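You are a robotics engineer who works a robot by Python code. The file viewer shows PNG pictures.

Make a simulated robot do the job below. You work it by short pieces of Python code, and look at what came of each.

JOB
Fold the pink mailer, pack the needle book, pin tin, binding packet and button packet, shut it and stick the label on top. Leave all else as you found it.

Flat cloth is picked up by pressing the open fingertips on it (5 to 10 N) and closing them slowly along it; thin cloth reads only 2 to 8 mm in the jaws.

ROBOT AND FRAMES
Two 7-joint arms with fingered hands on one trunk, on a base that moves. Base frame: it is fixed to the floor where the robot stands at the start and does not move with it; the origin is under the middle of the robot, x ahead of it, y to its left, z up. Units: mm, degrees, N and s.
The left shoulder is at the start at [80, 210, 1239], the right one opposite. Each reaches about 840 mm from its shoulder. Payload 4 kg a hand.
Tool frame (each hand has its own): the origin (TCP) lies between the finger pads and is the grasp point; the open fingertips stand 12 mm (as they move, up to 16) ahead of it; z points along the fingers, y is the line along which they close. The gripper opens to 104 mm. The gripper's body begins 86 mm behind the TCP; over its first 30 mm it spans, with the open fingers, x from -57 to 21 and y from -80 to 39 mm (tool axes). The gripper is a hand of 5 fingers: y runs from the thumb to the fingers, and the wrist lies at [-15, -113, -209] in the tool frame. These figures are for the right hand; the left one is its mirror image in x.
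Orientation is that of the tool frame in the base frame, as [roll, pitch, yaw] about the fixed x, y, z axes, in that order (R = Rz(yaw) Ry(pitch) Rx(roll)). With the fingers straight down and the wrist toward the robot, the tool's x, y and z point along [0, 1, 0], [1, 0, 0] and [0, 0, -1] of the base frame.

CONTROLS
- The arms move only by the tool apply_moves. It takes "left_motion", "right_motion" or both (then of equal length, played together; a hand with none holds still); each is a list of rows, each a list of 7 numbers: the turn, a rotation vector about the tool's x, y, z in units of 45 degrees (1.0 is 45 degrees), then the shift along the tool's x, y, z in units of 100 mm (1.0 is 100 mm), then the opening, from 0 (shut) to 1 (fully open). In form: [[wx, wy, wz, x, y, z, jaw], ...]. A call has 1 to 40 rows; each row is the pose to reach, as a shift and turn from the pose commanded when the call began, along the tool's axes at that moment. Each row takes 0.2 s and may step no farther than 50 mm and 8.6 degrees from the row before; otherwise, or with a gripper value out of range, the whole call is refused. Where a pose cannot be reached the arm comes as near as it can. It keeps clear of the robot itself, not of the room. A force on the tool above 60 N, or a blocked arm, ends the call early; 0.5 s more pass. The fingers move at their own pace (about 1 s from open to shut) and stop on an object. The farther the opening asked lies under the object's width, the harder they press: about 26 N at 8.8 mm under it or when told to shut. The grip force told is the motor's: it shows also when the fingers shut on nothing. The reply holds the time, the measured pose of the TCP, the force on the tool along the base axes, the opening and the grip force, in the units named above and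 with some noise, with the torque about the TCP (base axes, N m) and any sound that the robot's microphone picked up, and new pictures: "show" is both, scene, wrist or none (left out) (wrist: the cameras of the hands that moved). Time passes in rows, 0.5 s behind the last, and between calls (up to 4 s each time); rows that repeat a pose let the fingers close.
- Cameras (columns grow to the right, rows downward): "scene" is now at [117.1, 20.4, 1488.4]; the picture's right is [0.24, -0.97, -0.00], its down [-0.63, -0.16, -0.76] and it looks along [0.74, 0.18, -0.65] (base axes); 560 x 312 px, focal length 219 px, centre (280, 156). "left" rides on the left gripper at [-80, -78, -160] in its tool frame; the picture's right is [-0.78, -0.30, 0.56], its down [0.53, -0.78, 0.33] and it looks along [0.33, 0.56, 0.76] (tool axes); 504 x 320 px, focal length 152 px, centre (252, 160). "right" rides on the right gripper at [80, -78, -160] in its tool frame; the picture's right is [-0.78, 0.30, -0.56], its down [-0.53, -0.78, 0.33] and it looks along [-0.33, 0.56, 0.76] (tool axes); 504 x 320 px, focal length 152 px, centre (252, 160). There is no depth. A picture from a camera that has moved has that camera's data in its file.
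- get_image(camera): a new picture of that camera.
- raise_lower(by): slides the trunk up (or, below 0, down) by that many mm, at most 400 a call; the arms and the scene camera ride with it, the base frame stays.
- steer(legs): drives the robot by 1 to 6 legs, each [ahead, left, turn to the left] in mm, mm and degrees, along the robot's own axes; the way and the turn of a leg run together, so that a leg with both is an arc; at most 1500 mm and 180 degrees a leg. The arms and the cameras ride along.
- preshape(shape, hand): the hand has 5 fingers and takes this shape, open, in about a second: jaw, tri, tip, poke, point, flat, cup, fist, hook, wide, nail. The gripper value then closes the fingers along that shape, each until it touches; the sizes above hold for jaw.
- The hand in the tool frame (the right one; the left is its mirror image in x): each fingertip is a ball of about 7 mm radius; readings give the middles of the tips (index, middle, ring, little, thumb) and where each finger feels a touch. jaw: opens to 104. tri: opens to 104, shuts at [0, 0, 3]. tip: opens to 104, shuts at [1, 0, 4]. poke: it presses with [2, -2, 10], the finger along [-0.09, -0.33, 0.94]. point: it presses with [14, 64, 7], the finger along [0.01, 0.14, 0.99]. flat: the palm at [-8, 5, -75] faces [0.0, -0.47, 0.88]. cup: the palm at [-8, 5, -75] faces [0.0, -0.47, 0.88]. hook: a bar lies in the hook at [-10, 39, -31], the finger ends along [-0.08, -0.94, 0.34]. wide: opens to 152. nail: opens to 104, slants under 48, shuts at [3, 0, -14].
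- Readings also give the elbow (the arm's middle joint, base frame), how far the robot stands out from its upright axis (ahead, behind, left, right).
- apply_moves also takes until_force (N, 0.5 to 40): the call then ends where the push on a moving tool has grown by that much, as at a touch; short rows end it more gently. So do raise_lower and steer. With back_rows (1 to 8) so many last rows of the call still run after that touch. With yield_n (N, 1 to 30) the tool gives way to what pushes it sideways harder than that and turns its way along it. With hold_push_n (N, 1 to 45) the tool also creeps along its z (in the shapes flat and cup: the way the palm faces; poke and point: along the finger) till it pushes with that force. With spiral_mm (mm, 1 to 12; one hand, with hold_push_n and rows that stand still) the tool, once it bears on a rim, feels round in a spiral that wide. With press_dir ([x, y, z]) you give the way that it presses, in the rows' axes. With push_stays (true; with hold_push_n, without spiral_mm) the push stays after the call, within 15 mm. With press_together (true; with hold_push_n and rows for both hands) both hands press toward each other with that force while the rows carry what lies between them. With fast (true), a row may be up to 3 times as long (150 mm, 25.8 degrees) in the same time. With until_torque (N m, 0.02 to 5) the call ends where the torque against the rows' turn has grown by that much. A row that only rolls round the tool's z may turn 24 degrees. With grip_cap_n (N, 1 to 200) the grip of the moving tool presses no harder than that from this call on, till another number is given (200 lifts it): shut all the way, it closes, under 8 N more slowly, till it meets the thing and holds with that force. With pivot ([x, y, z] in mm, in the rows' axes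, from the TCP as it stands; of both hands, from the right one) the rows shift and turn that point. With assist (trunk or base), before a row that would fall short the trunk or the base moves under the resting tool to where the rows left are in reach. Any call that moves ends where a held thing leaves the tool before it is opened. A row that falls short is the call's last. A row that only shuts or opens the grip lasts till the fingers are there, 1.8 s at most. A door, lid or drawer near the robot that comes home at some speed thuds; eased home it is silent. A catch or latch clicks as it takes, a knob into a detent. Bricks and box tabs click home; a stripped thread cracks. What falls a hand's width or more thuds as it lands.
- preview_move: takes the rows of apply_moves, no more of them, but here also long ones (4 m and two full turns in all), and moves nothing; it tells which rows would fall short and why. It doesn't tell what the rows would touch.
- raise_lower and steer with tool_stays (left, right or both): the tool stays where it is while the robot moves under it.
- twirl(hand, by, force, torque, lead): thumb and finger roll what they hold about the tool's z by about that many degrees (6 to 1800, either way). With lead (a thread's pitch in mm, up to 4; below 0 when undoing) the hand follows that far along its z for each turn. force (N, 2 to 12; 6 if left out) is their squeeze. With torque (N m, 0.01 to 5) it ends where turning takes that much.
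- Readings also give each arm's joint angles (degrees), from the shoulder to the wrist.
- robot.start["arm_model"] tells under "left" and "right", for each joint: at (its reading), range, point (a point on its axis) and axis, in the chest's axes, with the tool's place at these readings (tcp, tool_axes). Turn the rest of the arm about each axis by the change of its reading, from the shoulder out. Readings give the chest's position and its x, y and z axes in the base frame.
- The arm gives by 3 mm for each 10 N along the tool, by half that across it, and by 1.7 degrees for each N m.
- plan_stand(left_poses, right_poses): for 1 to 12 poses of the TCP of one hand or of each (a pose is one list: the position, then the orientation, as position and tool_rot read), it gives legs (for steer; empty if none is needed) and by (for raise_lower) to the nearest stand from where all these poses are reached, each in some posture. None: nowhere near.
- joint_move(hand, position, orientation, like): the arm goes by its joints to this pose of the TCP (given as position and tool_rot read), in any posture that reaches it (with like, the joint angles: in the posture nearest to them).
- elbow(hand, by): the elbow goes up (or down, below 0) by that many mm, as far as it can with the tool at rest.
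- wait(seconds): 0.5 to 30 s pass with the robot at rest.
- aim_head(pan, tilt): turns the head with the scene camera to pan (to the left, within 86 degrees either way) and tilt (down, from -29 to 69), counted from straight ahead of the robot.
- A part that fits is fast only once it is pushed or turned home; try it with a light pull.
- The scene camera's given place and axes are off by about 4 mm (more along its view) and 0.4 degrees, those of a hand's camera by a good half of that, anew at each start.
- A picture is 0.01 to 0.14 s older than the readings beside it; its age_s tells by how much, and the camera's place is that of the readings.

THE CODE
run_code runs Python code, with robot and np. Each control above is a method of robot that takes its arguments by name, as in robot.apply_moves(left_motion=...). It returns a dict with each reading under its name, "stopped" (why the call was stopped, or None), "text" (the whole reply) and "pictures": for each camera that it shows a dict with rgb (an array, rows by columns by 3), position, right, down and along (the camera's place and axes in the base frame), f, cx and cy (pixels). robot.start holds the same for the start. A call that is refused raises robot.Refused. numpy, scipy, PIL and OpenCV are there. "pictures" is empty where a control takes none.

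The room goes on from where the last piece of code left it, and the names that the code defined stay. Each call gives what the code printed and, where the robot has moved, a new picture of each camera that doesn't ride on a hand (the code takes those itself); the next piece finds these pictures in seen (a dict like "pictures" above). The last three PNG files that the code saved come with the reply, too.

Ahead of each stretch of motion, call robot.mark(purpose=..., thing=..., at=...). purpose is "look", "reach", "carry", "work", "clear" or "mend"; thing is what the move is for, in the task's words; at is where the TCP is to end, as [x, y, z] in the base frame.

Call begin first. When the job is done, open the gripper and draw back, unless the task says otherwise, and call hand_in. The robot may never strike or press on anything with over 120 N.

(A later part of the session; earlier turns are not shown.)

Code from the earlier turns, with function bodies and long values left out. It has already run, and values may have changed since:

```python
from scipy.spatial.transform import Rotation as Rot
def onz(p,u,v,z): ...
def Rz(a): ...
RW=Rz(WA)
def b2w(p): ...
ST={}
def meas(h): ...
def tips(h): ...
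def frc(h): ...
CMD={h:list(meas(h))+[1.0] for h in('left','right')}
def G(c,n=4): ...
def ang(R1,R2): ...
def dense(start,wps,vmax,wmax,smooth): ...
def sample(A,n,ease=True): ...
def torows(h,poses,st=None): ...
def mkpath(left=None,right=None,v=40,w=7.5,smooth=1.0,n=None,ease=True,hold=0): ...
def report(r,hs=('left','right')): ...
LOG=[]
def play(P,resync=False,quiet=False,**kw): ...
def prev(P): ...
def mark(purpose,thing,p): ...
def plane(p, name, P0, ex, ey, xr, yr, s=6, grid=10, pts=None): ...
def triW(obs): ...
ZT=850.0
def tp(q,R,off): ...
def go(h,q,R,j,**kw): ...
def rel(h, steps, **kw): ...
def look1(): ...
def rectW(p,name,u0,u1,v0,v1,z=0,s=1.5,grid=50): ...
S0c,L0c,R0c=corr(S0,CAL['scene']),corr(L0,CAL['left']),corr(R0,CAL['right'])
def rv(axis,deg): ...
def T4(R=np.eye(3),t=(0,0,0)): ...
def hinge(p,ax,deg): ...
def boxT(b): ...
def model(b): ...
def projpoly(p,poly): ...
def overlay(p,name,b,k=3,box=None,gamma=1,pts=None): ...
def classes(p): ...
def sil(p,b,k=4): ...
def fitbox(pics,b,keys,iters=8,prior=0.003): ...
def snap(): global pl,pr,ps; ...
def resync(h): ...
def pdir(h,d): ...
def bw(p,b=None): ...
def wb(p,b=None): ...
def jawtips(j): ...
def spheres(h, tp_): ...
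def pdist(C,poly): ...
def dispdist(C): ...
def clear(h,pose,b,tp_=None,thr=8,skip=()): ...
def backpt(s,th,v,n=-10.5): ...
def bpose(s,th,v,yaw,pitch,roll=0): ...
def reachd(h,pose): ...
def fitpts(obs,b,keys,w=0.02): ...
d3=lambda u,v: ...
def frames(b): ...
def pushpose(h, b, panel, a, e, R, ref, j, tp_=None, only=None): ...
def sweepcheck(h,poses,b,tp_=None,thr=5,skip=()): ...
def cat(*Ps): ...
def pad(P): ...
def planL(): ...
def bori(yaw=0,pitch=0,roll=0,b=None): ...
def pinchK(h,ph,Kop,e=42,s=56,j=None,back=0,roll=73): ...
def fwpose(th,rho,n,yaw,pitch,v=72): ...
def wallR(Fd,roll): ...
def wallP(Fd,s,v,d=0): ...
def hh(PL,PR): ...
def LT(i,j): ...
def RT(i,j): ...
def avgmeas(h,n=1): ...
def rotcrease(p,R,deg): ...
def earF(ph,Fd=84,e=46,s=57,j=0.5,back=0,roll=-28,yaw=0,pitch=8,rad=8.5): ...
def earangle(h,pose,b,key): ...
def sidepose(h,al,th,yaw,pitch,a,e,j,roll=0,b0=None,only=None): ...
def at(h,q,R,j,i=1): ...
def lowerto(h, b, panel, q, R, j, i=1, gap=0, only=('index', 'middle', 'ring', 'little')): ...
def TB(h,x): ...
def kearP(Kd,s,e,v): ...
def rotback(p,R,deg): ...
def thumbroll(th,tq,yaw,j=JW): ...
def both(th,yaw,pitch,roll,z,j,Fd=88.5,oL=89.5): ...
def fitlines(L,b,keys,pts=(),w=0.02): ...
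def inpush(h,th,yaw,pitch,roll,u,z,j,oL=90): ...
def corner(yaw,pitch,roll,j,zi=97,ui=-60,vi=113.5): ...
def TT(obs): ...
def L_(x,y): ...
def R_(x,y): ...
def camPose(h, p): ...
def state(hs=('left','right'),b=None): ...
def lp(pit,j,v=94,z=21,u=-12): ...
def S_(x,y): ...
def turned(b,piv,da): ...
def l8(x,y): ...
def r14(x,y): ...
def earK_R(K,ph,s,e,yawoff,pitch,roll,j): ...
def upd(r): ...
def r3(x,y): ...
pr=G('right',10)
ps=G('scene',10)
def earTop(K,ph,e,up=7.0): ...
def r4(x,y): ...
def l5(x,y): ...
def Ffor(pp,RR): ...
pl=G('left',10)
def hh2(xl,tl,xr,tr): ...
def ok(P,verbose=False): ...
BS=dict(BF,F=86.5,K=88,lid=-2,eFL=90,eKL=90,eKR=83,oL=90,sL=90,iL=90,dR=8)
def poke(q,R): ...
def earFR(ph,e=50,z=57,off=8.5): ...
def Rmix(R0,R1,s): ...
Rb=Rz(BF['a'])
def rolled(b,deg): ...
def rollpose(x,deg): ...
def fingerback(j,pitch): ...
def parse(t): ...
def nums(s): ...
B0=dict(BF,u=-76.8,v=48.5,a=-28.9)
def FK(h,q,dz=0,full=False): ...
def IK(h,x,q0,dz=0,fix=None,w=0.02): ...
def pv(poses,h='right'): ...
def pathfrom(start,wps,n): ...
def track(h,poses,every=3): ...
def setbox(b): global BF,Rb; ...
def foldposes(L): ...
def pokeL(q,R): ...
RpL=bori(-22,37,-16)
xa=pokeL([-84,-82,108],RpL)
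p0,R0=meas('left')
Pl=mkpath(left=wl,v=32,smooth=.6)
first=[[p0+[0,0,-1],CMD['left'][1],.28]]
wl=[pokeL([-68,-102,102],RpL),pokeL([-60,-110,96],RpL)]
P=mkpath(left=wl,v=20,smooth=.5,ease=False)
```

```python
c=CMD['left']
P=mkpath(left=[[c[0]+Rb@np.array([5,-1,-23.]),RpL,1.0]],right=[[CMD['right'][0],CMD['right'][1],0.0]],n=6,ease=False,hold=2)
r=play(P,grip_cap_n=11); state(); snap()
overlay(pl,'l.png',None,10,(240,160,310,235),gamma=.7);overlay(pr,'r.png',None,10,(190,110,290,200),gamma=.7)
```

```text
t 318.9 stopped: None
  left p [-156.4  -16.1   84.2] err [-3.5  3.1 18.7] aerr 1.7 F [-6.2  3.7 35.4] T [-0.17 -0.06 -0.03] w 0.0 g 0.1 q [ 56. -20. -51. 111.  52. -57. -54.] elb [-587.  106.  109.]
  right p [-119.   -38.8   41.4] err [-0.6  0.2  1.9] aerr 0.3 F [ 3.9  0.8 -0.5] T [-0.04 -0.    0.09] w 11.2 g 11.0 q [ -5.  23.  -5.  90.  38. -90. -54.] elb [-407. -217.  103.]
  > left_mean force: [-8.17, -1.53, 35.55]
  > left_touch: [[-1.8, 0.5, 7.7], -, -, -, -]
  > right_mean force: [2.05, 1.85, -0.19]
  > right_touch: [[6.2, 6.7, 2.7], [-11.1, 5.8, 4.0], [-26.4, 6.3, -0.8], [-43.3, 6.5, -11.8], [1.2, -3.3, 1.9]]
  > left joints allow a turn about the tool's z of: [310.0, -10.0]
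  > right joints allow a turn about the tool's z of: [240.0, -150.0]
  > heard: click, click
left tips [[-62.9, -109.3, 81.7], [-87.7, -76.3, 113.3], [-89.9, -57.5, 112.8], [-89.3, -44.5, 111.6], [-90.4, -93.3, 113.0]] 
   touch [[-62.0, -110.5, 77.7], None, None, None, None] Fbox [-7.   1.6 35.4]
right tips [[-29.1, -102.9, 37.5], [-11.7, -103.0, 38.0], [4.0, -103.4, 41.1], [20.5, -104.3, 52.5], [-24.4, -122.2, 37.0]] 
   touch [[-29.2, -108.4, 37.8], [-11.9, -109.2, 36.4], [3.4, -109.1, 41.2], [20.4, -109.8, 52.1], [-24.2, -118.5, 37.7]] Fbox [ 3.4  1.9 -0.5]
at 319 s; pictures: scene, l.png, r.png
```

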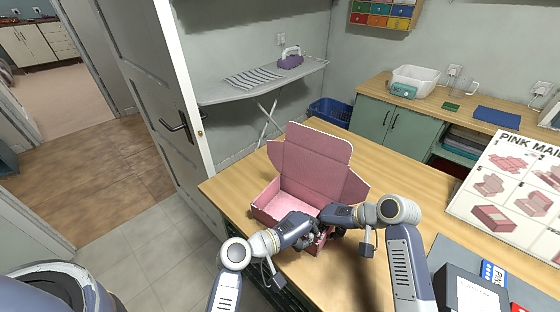

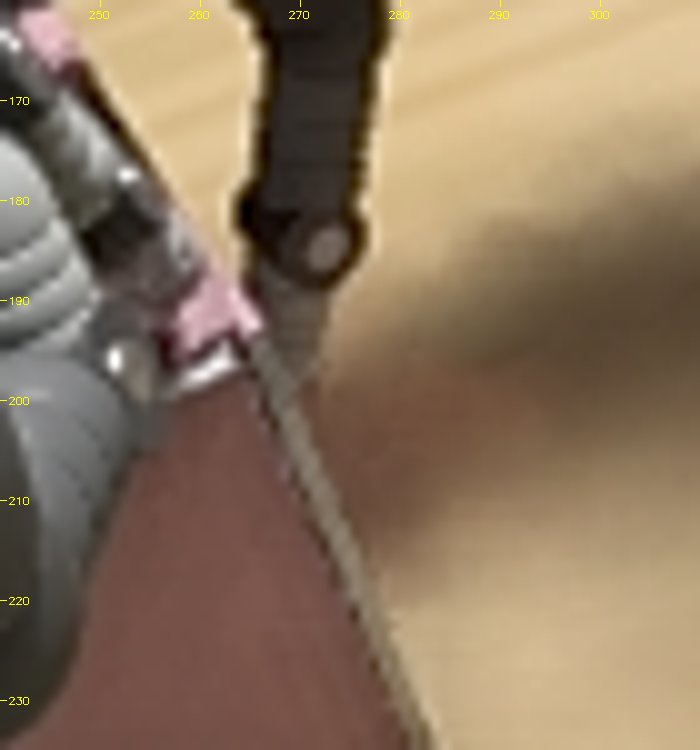

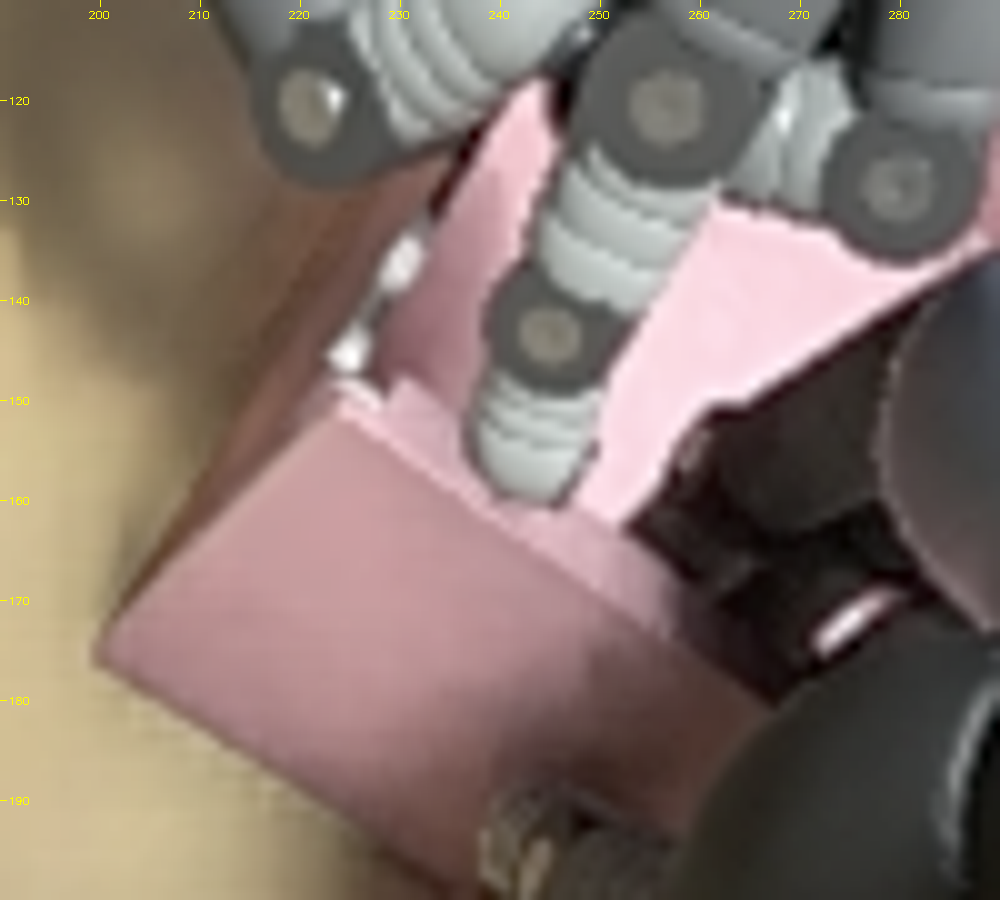

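```python
robot.mark(purpose='look',thing='needle book, pin tin, binding packet and button packet',at=[float(x) for x in ST['right_position']])
r=robot.aim_head(pan=-32,tilt=52); upd(r); LOG.append(r['text']); report(r); snap()
overlay(ps,'s.png',BS,3)
```

```text
t 320.4 stopped: None
  left p [-156.   -16.1   84.6] err [-3.   3.1 19.1] aerr 2.0 F [-6.1  5.2 36.2] T [-0.23 -0.18 -0.04] w 0.0 g 0.0 q [ 56. -20. -50. 111.  53. -57. -55.] elb [-585.  107.  108.]
  right p [-119.   -38.9   41.5] err [-0.6  0.1  2. ] aerr 0.3 F [ 2.5 -0.3  1. ] T [-0.04 -0.01  0.06] w 10.4 g 10.7 q [ -5.  23.  -5.  90.  38. -90. -54.] elb [-407. -217.  103.]
  > left_touch: [[-0.1, 3.0, 8.7], -, -, -, -]
  > right_touch: [[6.2, 7.6, 3.3], [-10.6, 5.9, 2.8], [-28.2, 5.6, -0.9], [-42.6, 6.3, -12.1], [1.1, -3.4, 2.4]]
at 320 s; pictures: scene, s.png
```

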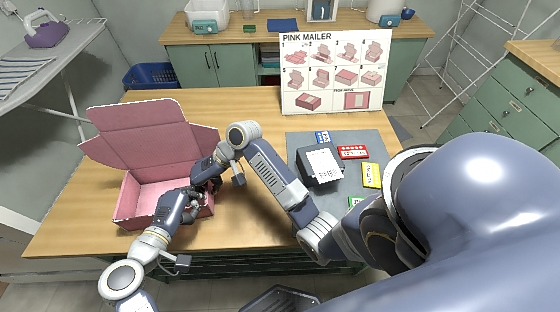

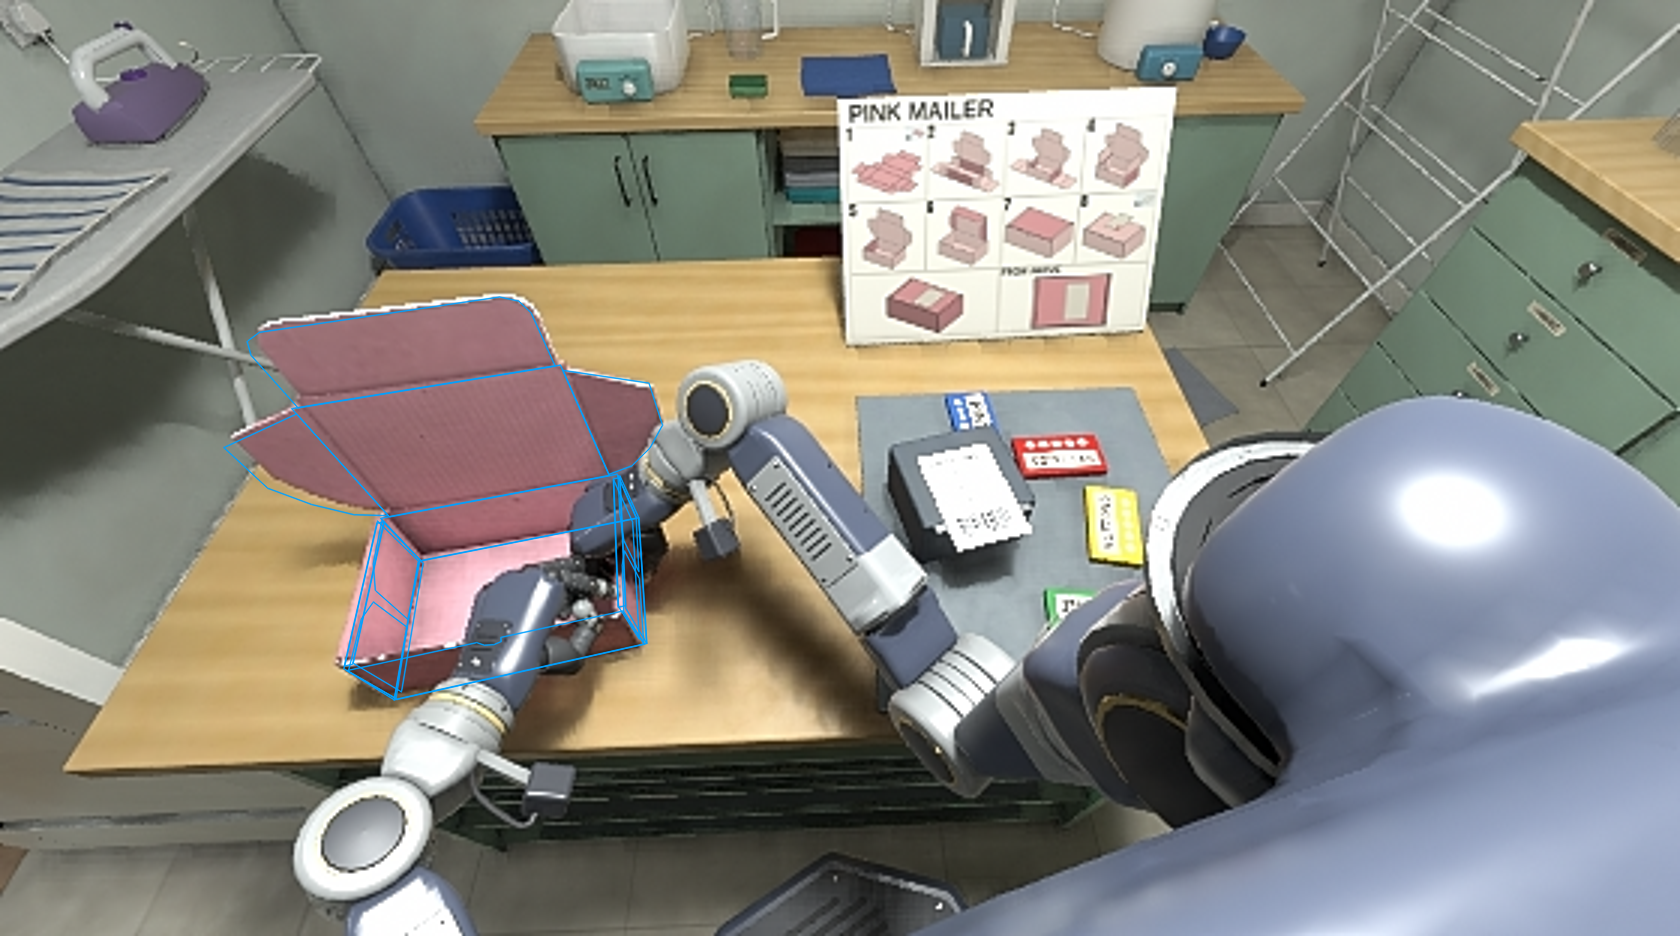

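```python
PS1=G('scene',10)
overlay(PS1,'s.png',None,12,(285,120,395,215))
overlay(PS1,'c.png',None,11,(272,22,400,122))
overlay(S0c,'s0.png',None,3)
```

```text
at 320 s; pictures: s.png, c.png, s0.png
```

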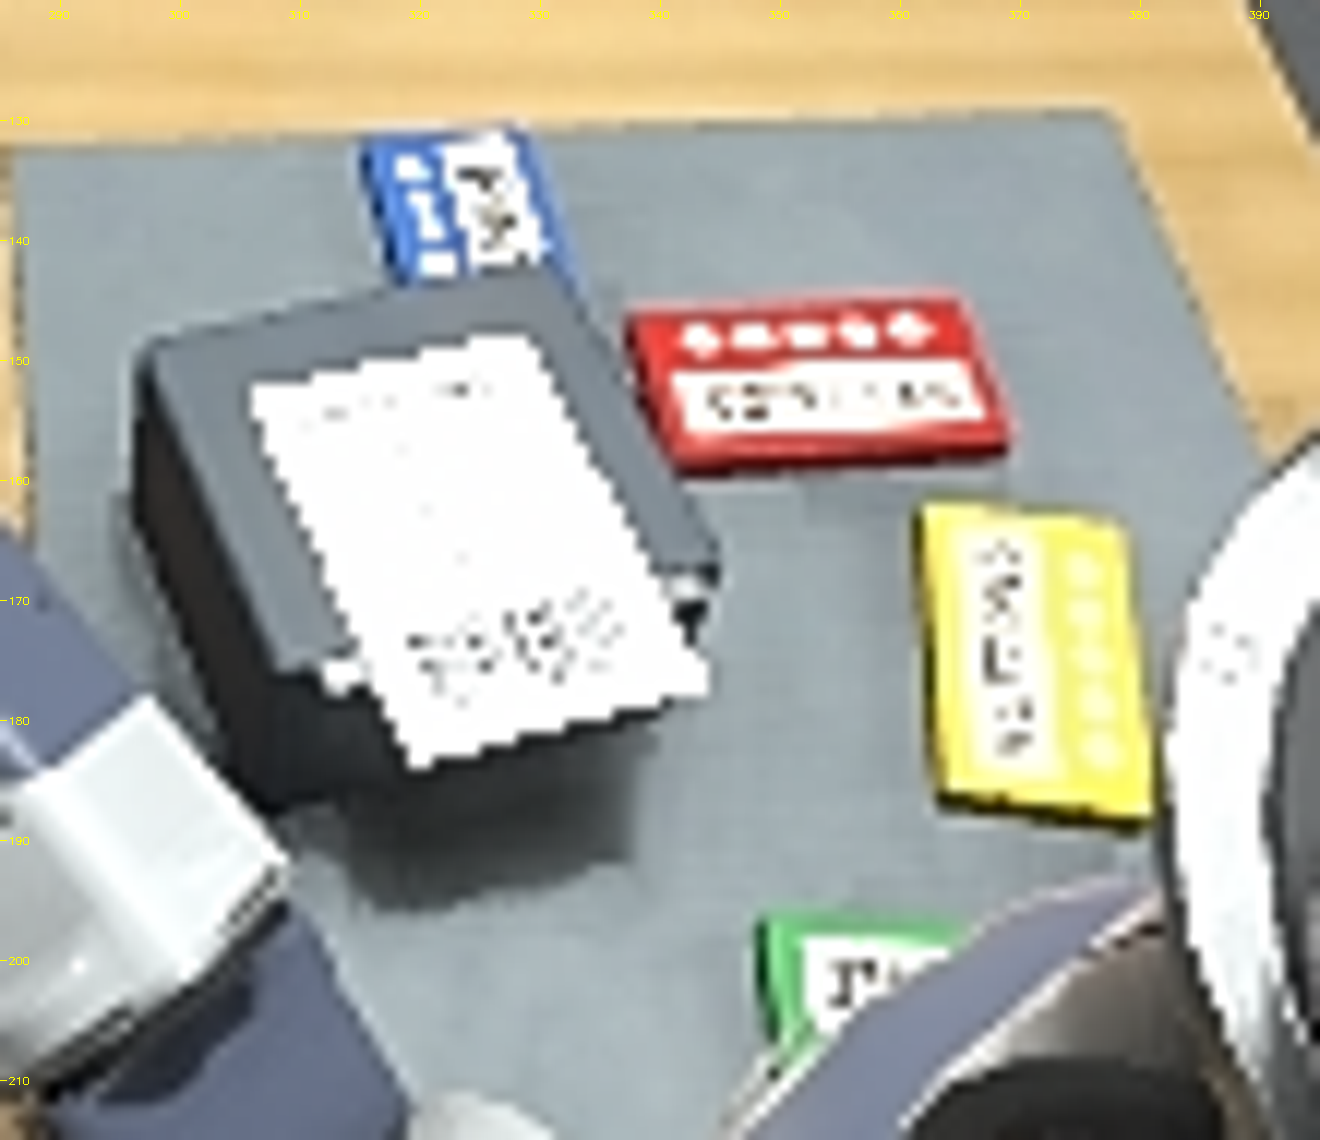

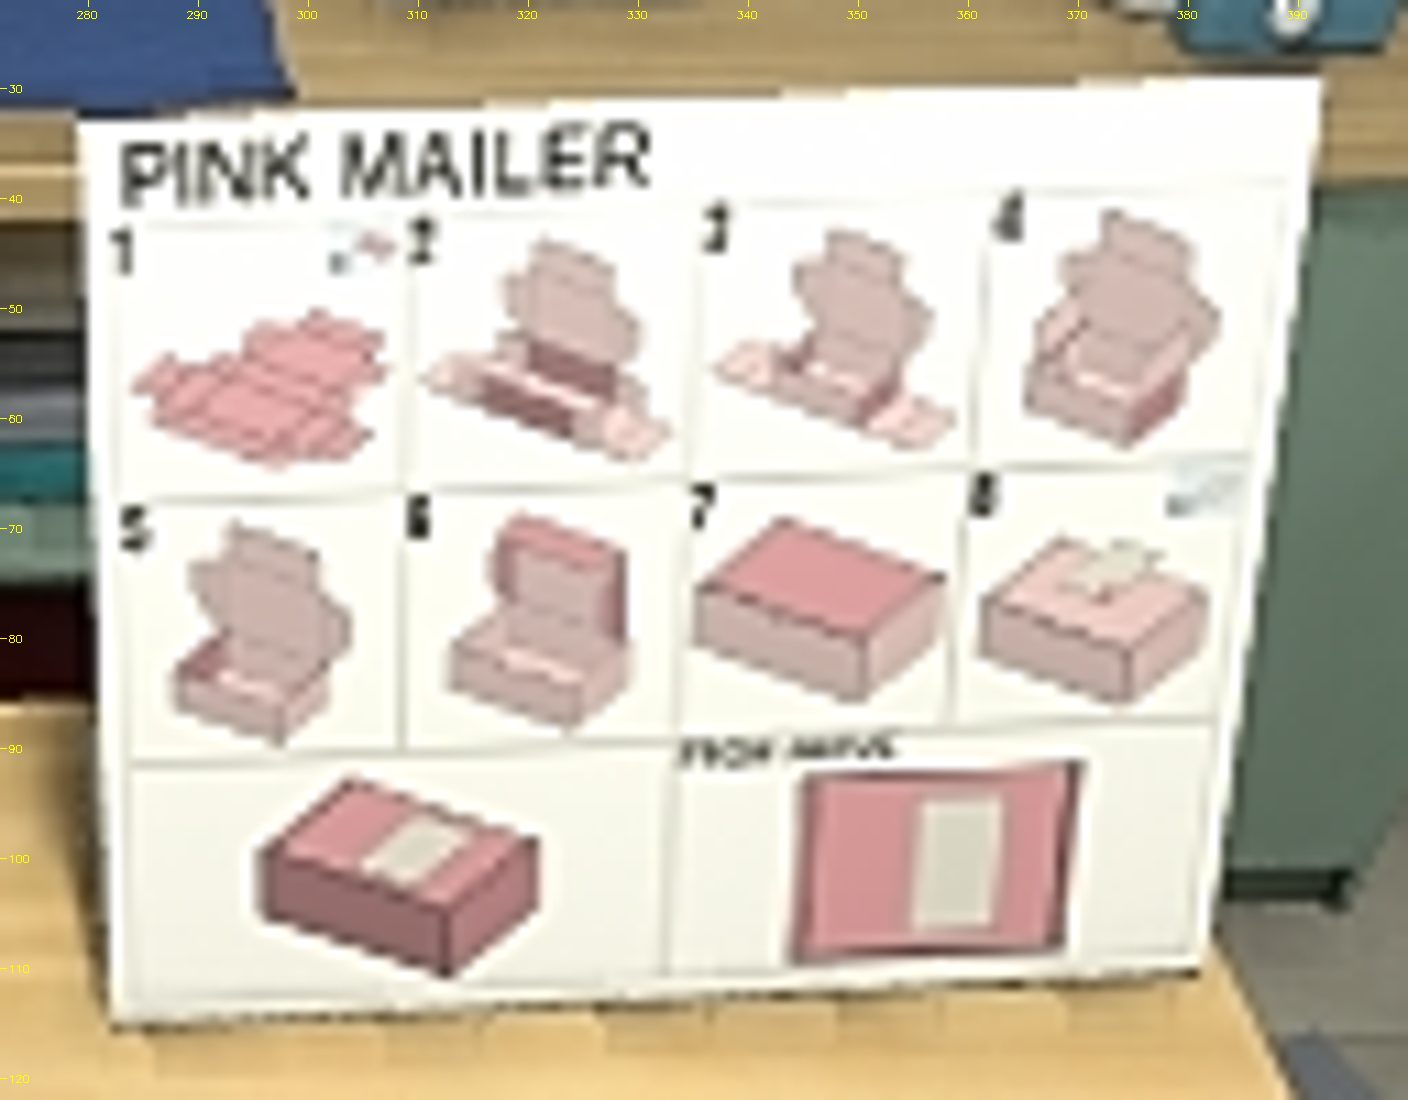

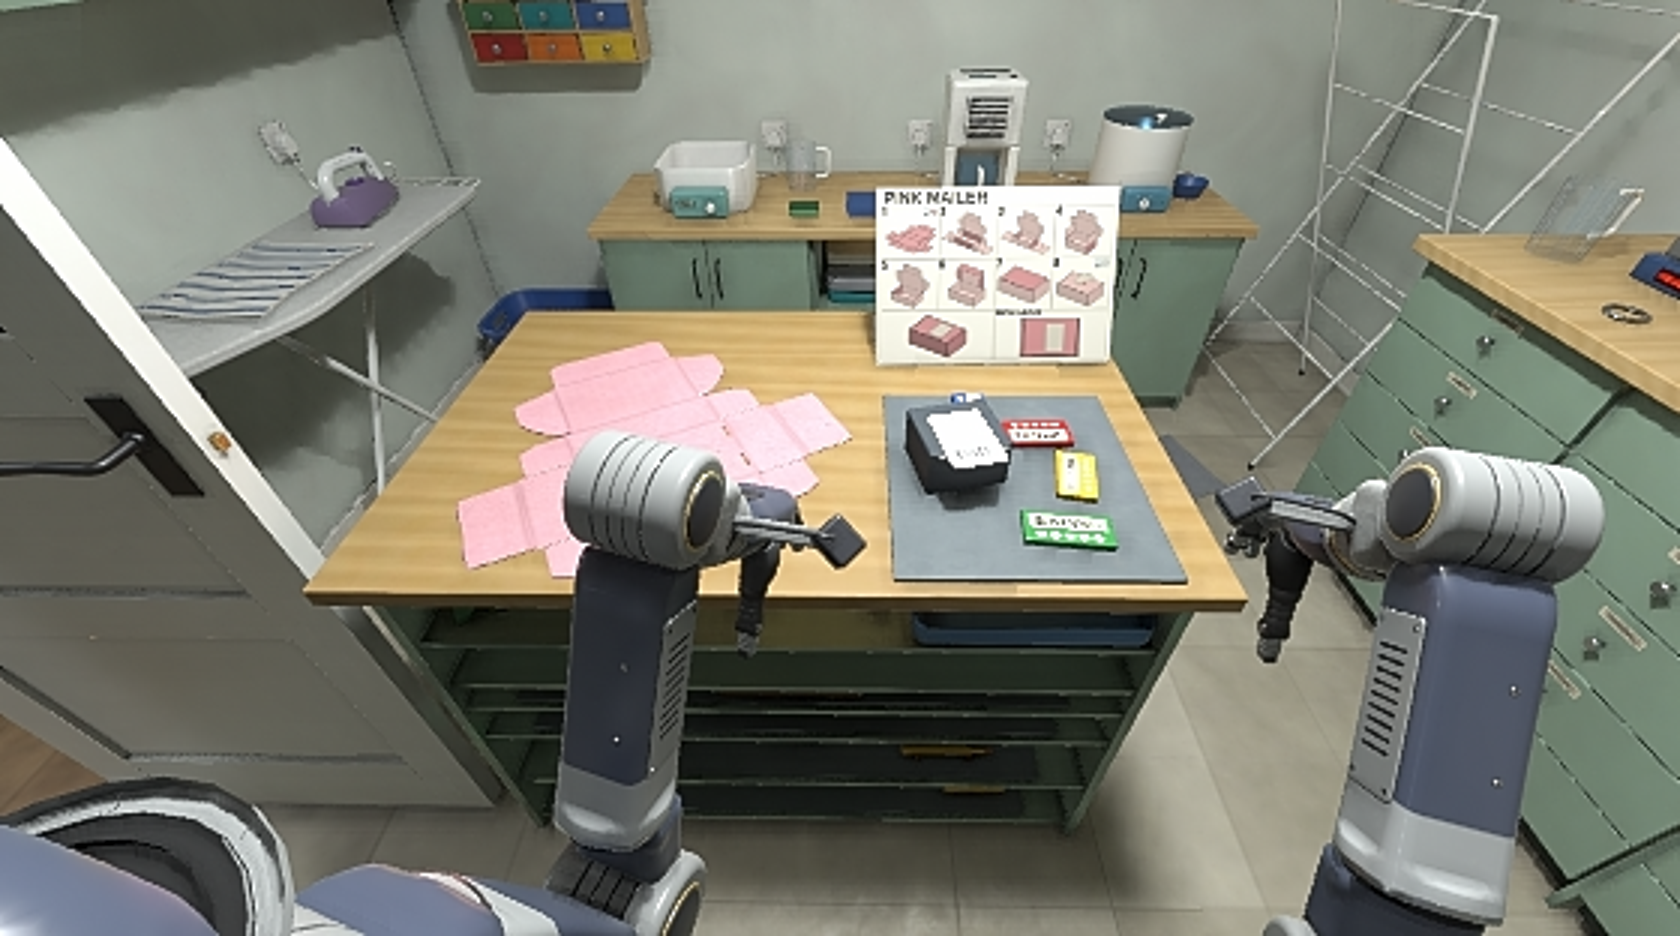

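```python
def W_(p,uv,z): return b2w(onz(p,uv[0],uv[1],ZT+z))
def rectfit(p,uvs,z,name):
    Q=np.array([W_(p,uv,z) for uv in uvs]); c=Q.mean(0); e1=(Q[1]-Q[0]+Q[2]-Q[3])/2; e2=(Q[3]-Q[0]+Q[2]-Q[1])/2
    print(name,Q[:,:2].round().tolist(),'c',c.round(1),'e1 %.0f @%.1f  e2 %.0f @%.1f'%(np.linalg.norm(e1),np.degrees(np.arctan2(e1[1],e1[0])),np.linalg.norm(e2),np.degrees(np.arctan2(e2[1],e2[0])))); return Q
Qr=rectfit(PS1,[(337.3,146),(365.3,143.8),(369.7,157),(341.5,158.7)],15,'red')
Qy=rectfit(PS1,[(362,161.5),(378.5,163.2),(381.3,187.8),(363.5,185.7)],15,'yel')
Qb=rectfit(PS1,[(316,131.7),(328.8,130.8),(333,143.3),(319,143.8)],15,'blue(part)')
Qg=rectfit(S0c,[(1023/3,509/3),(1113/3,515/3),(1117/3,547/3),(1022/3,541/3)],15,'green'); print(W_(PS1,(349.5,196.3),15))
for z in(75,):
  Qd=rectfit(PS1,[(296.5,149),(329.5,142),(345,167),(308.5,176)],z,'disp')
  Ql=rectfit(PS1,[(305.5,152.3),(328.5,147.7),(344.5,177.7),(319.5,184)],z,'label')
overlay(S0c,'s0.png',None,12,(292,125,392,195))
overlay(R0c,'r0.png',None,3); overlay(L0c,'l0.png',None,3)
```

```text
red [[-165.0, -495.0], [-211.0, -588.0], [-263.0, -557.0], [-217.0, -469.0]] c [-213.8 -527.4   15. ] e1 101 @-116.9  e2 59 @151.3
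yel [[-263.0, -521.0], [-298.0, -563.0], [-369.0, -498.0], [-334.0, -457.0]] c [-316.  -509.5   15. ] e1 54 @-129.7  e2 96 @138.1
blue(part) [[-67.0, -474.0], [-89.0, -518.0], [-147.0, -490.0], [-122.0, -446.0]] c [-106.4 -481.8   15. ] e1 50 @-117.9  e2 62 @153.6
green [[-336.0, -395.0], [-402.0, -492.0], [-447.0, -453.0], [-381.0, -355.0]] c [-391.3 -424.    15. ] e1 118 @-124.2  e2 59 @138.6
[-338.88709351 -393.66849043   15.        ]
disp [[-138.0, -332.0], [-171.0, -441.0], [-274.0, -416.0], [-242.0, -303.0]] c [-206.2 -372.9   75. ] e1 116 @-106.4  e2 107 @165.6
label [[-165.0, -348.0], [-188.0, -422.0], [-302.0, -389.0], [-280.0, -314.0]] c [-233.8 -368.4   75. ] e1 78 @-107.0  e2 119 @163.6
at 320 s; pictures: s0.png, r0.png, l0.png
```

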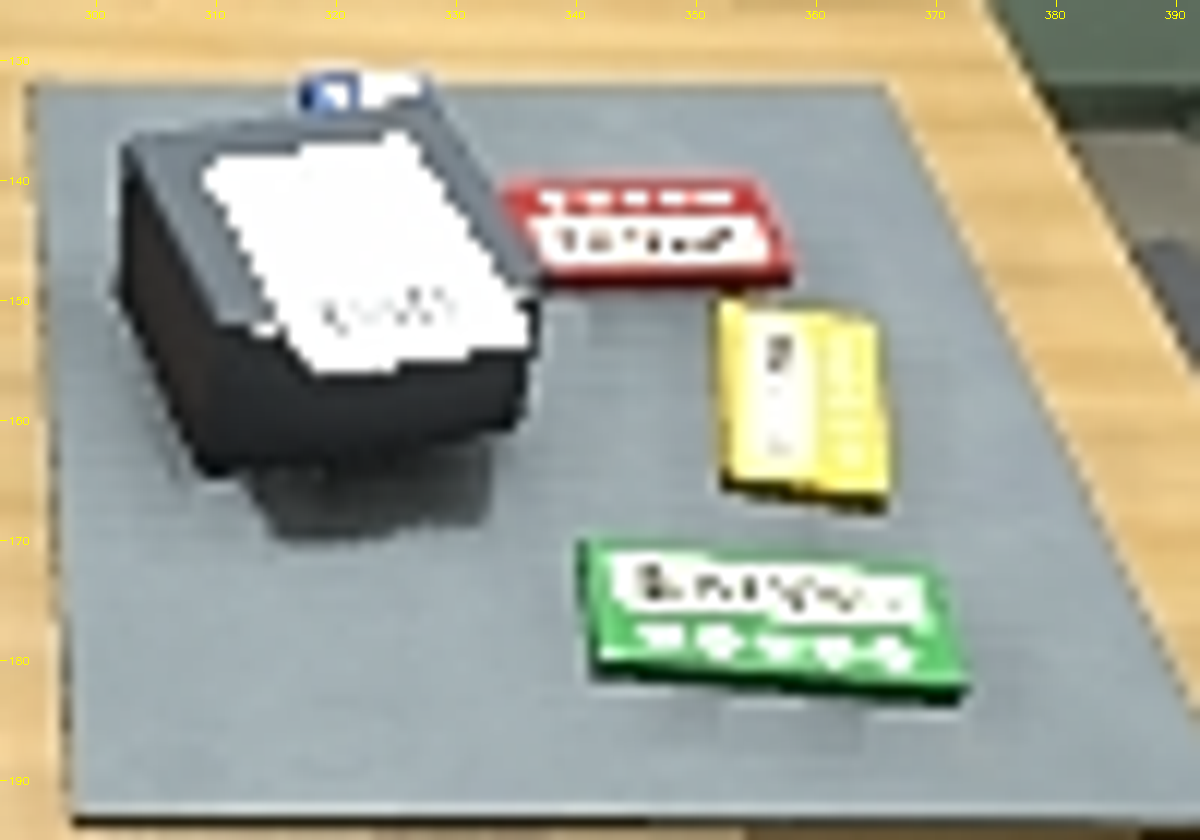

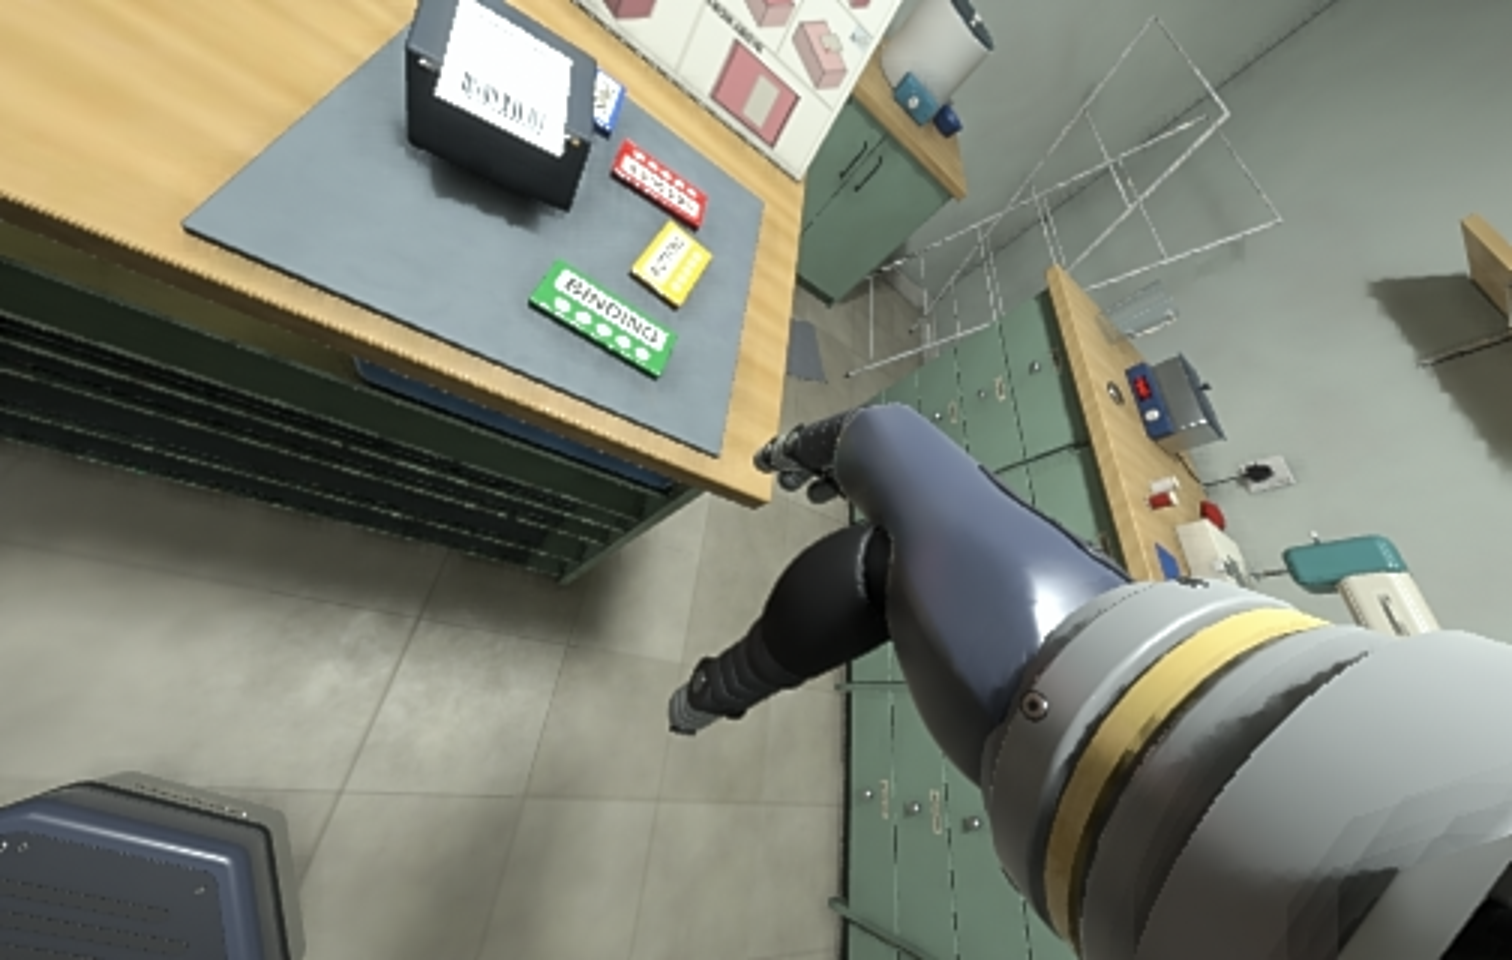

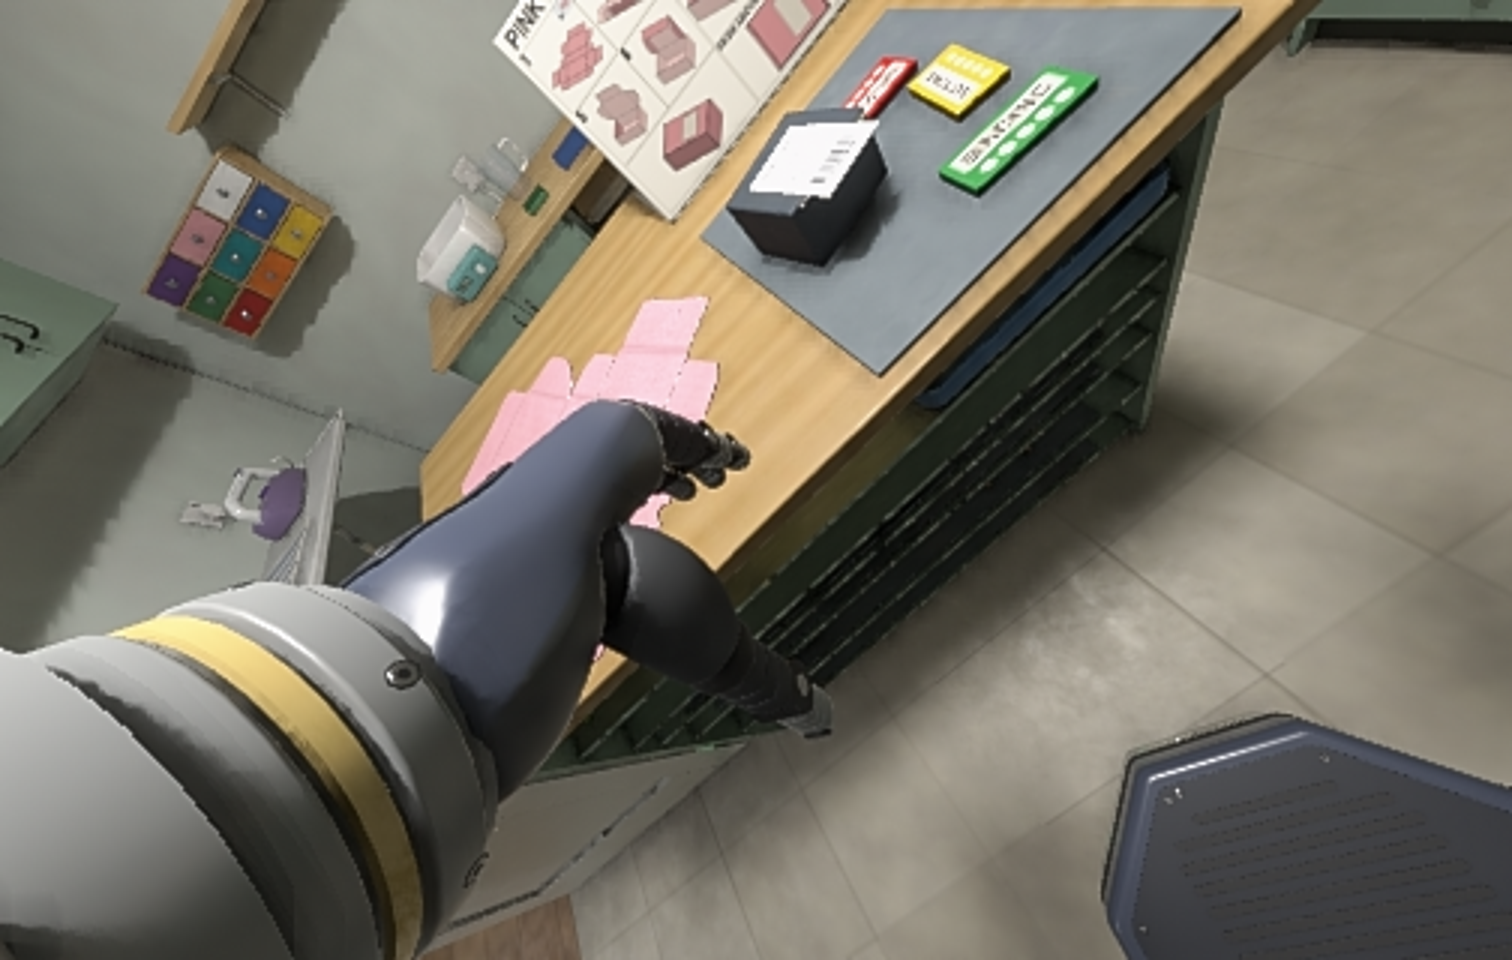

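```python
overlay(R0c,'r0.png',None,11,(125,0,260,135)); overlay(L0c,'l0.png',None,10,(235,5,375,100))
```

```text
at 320 s; pictures: r0.png, l0.png
```

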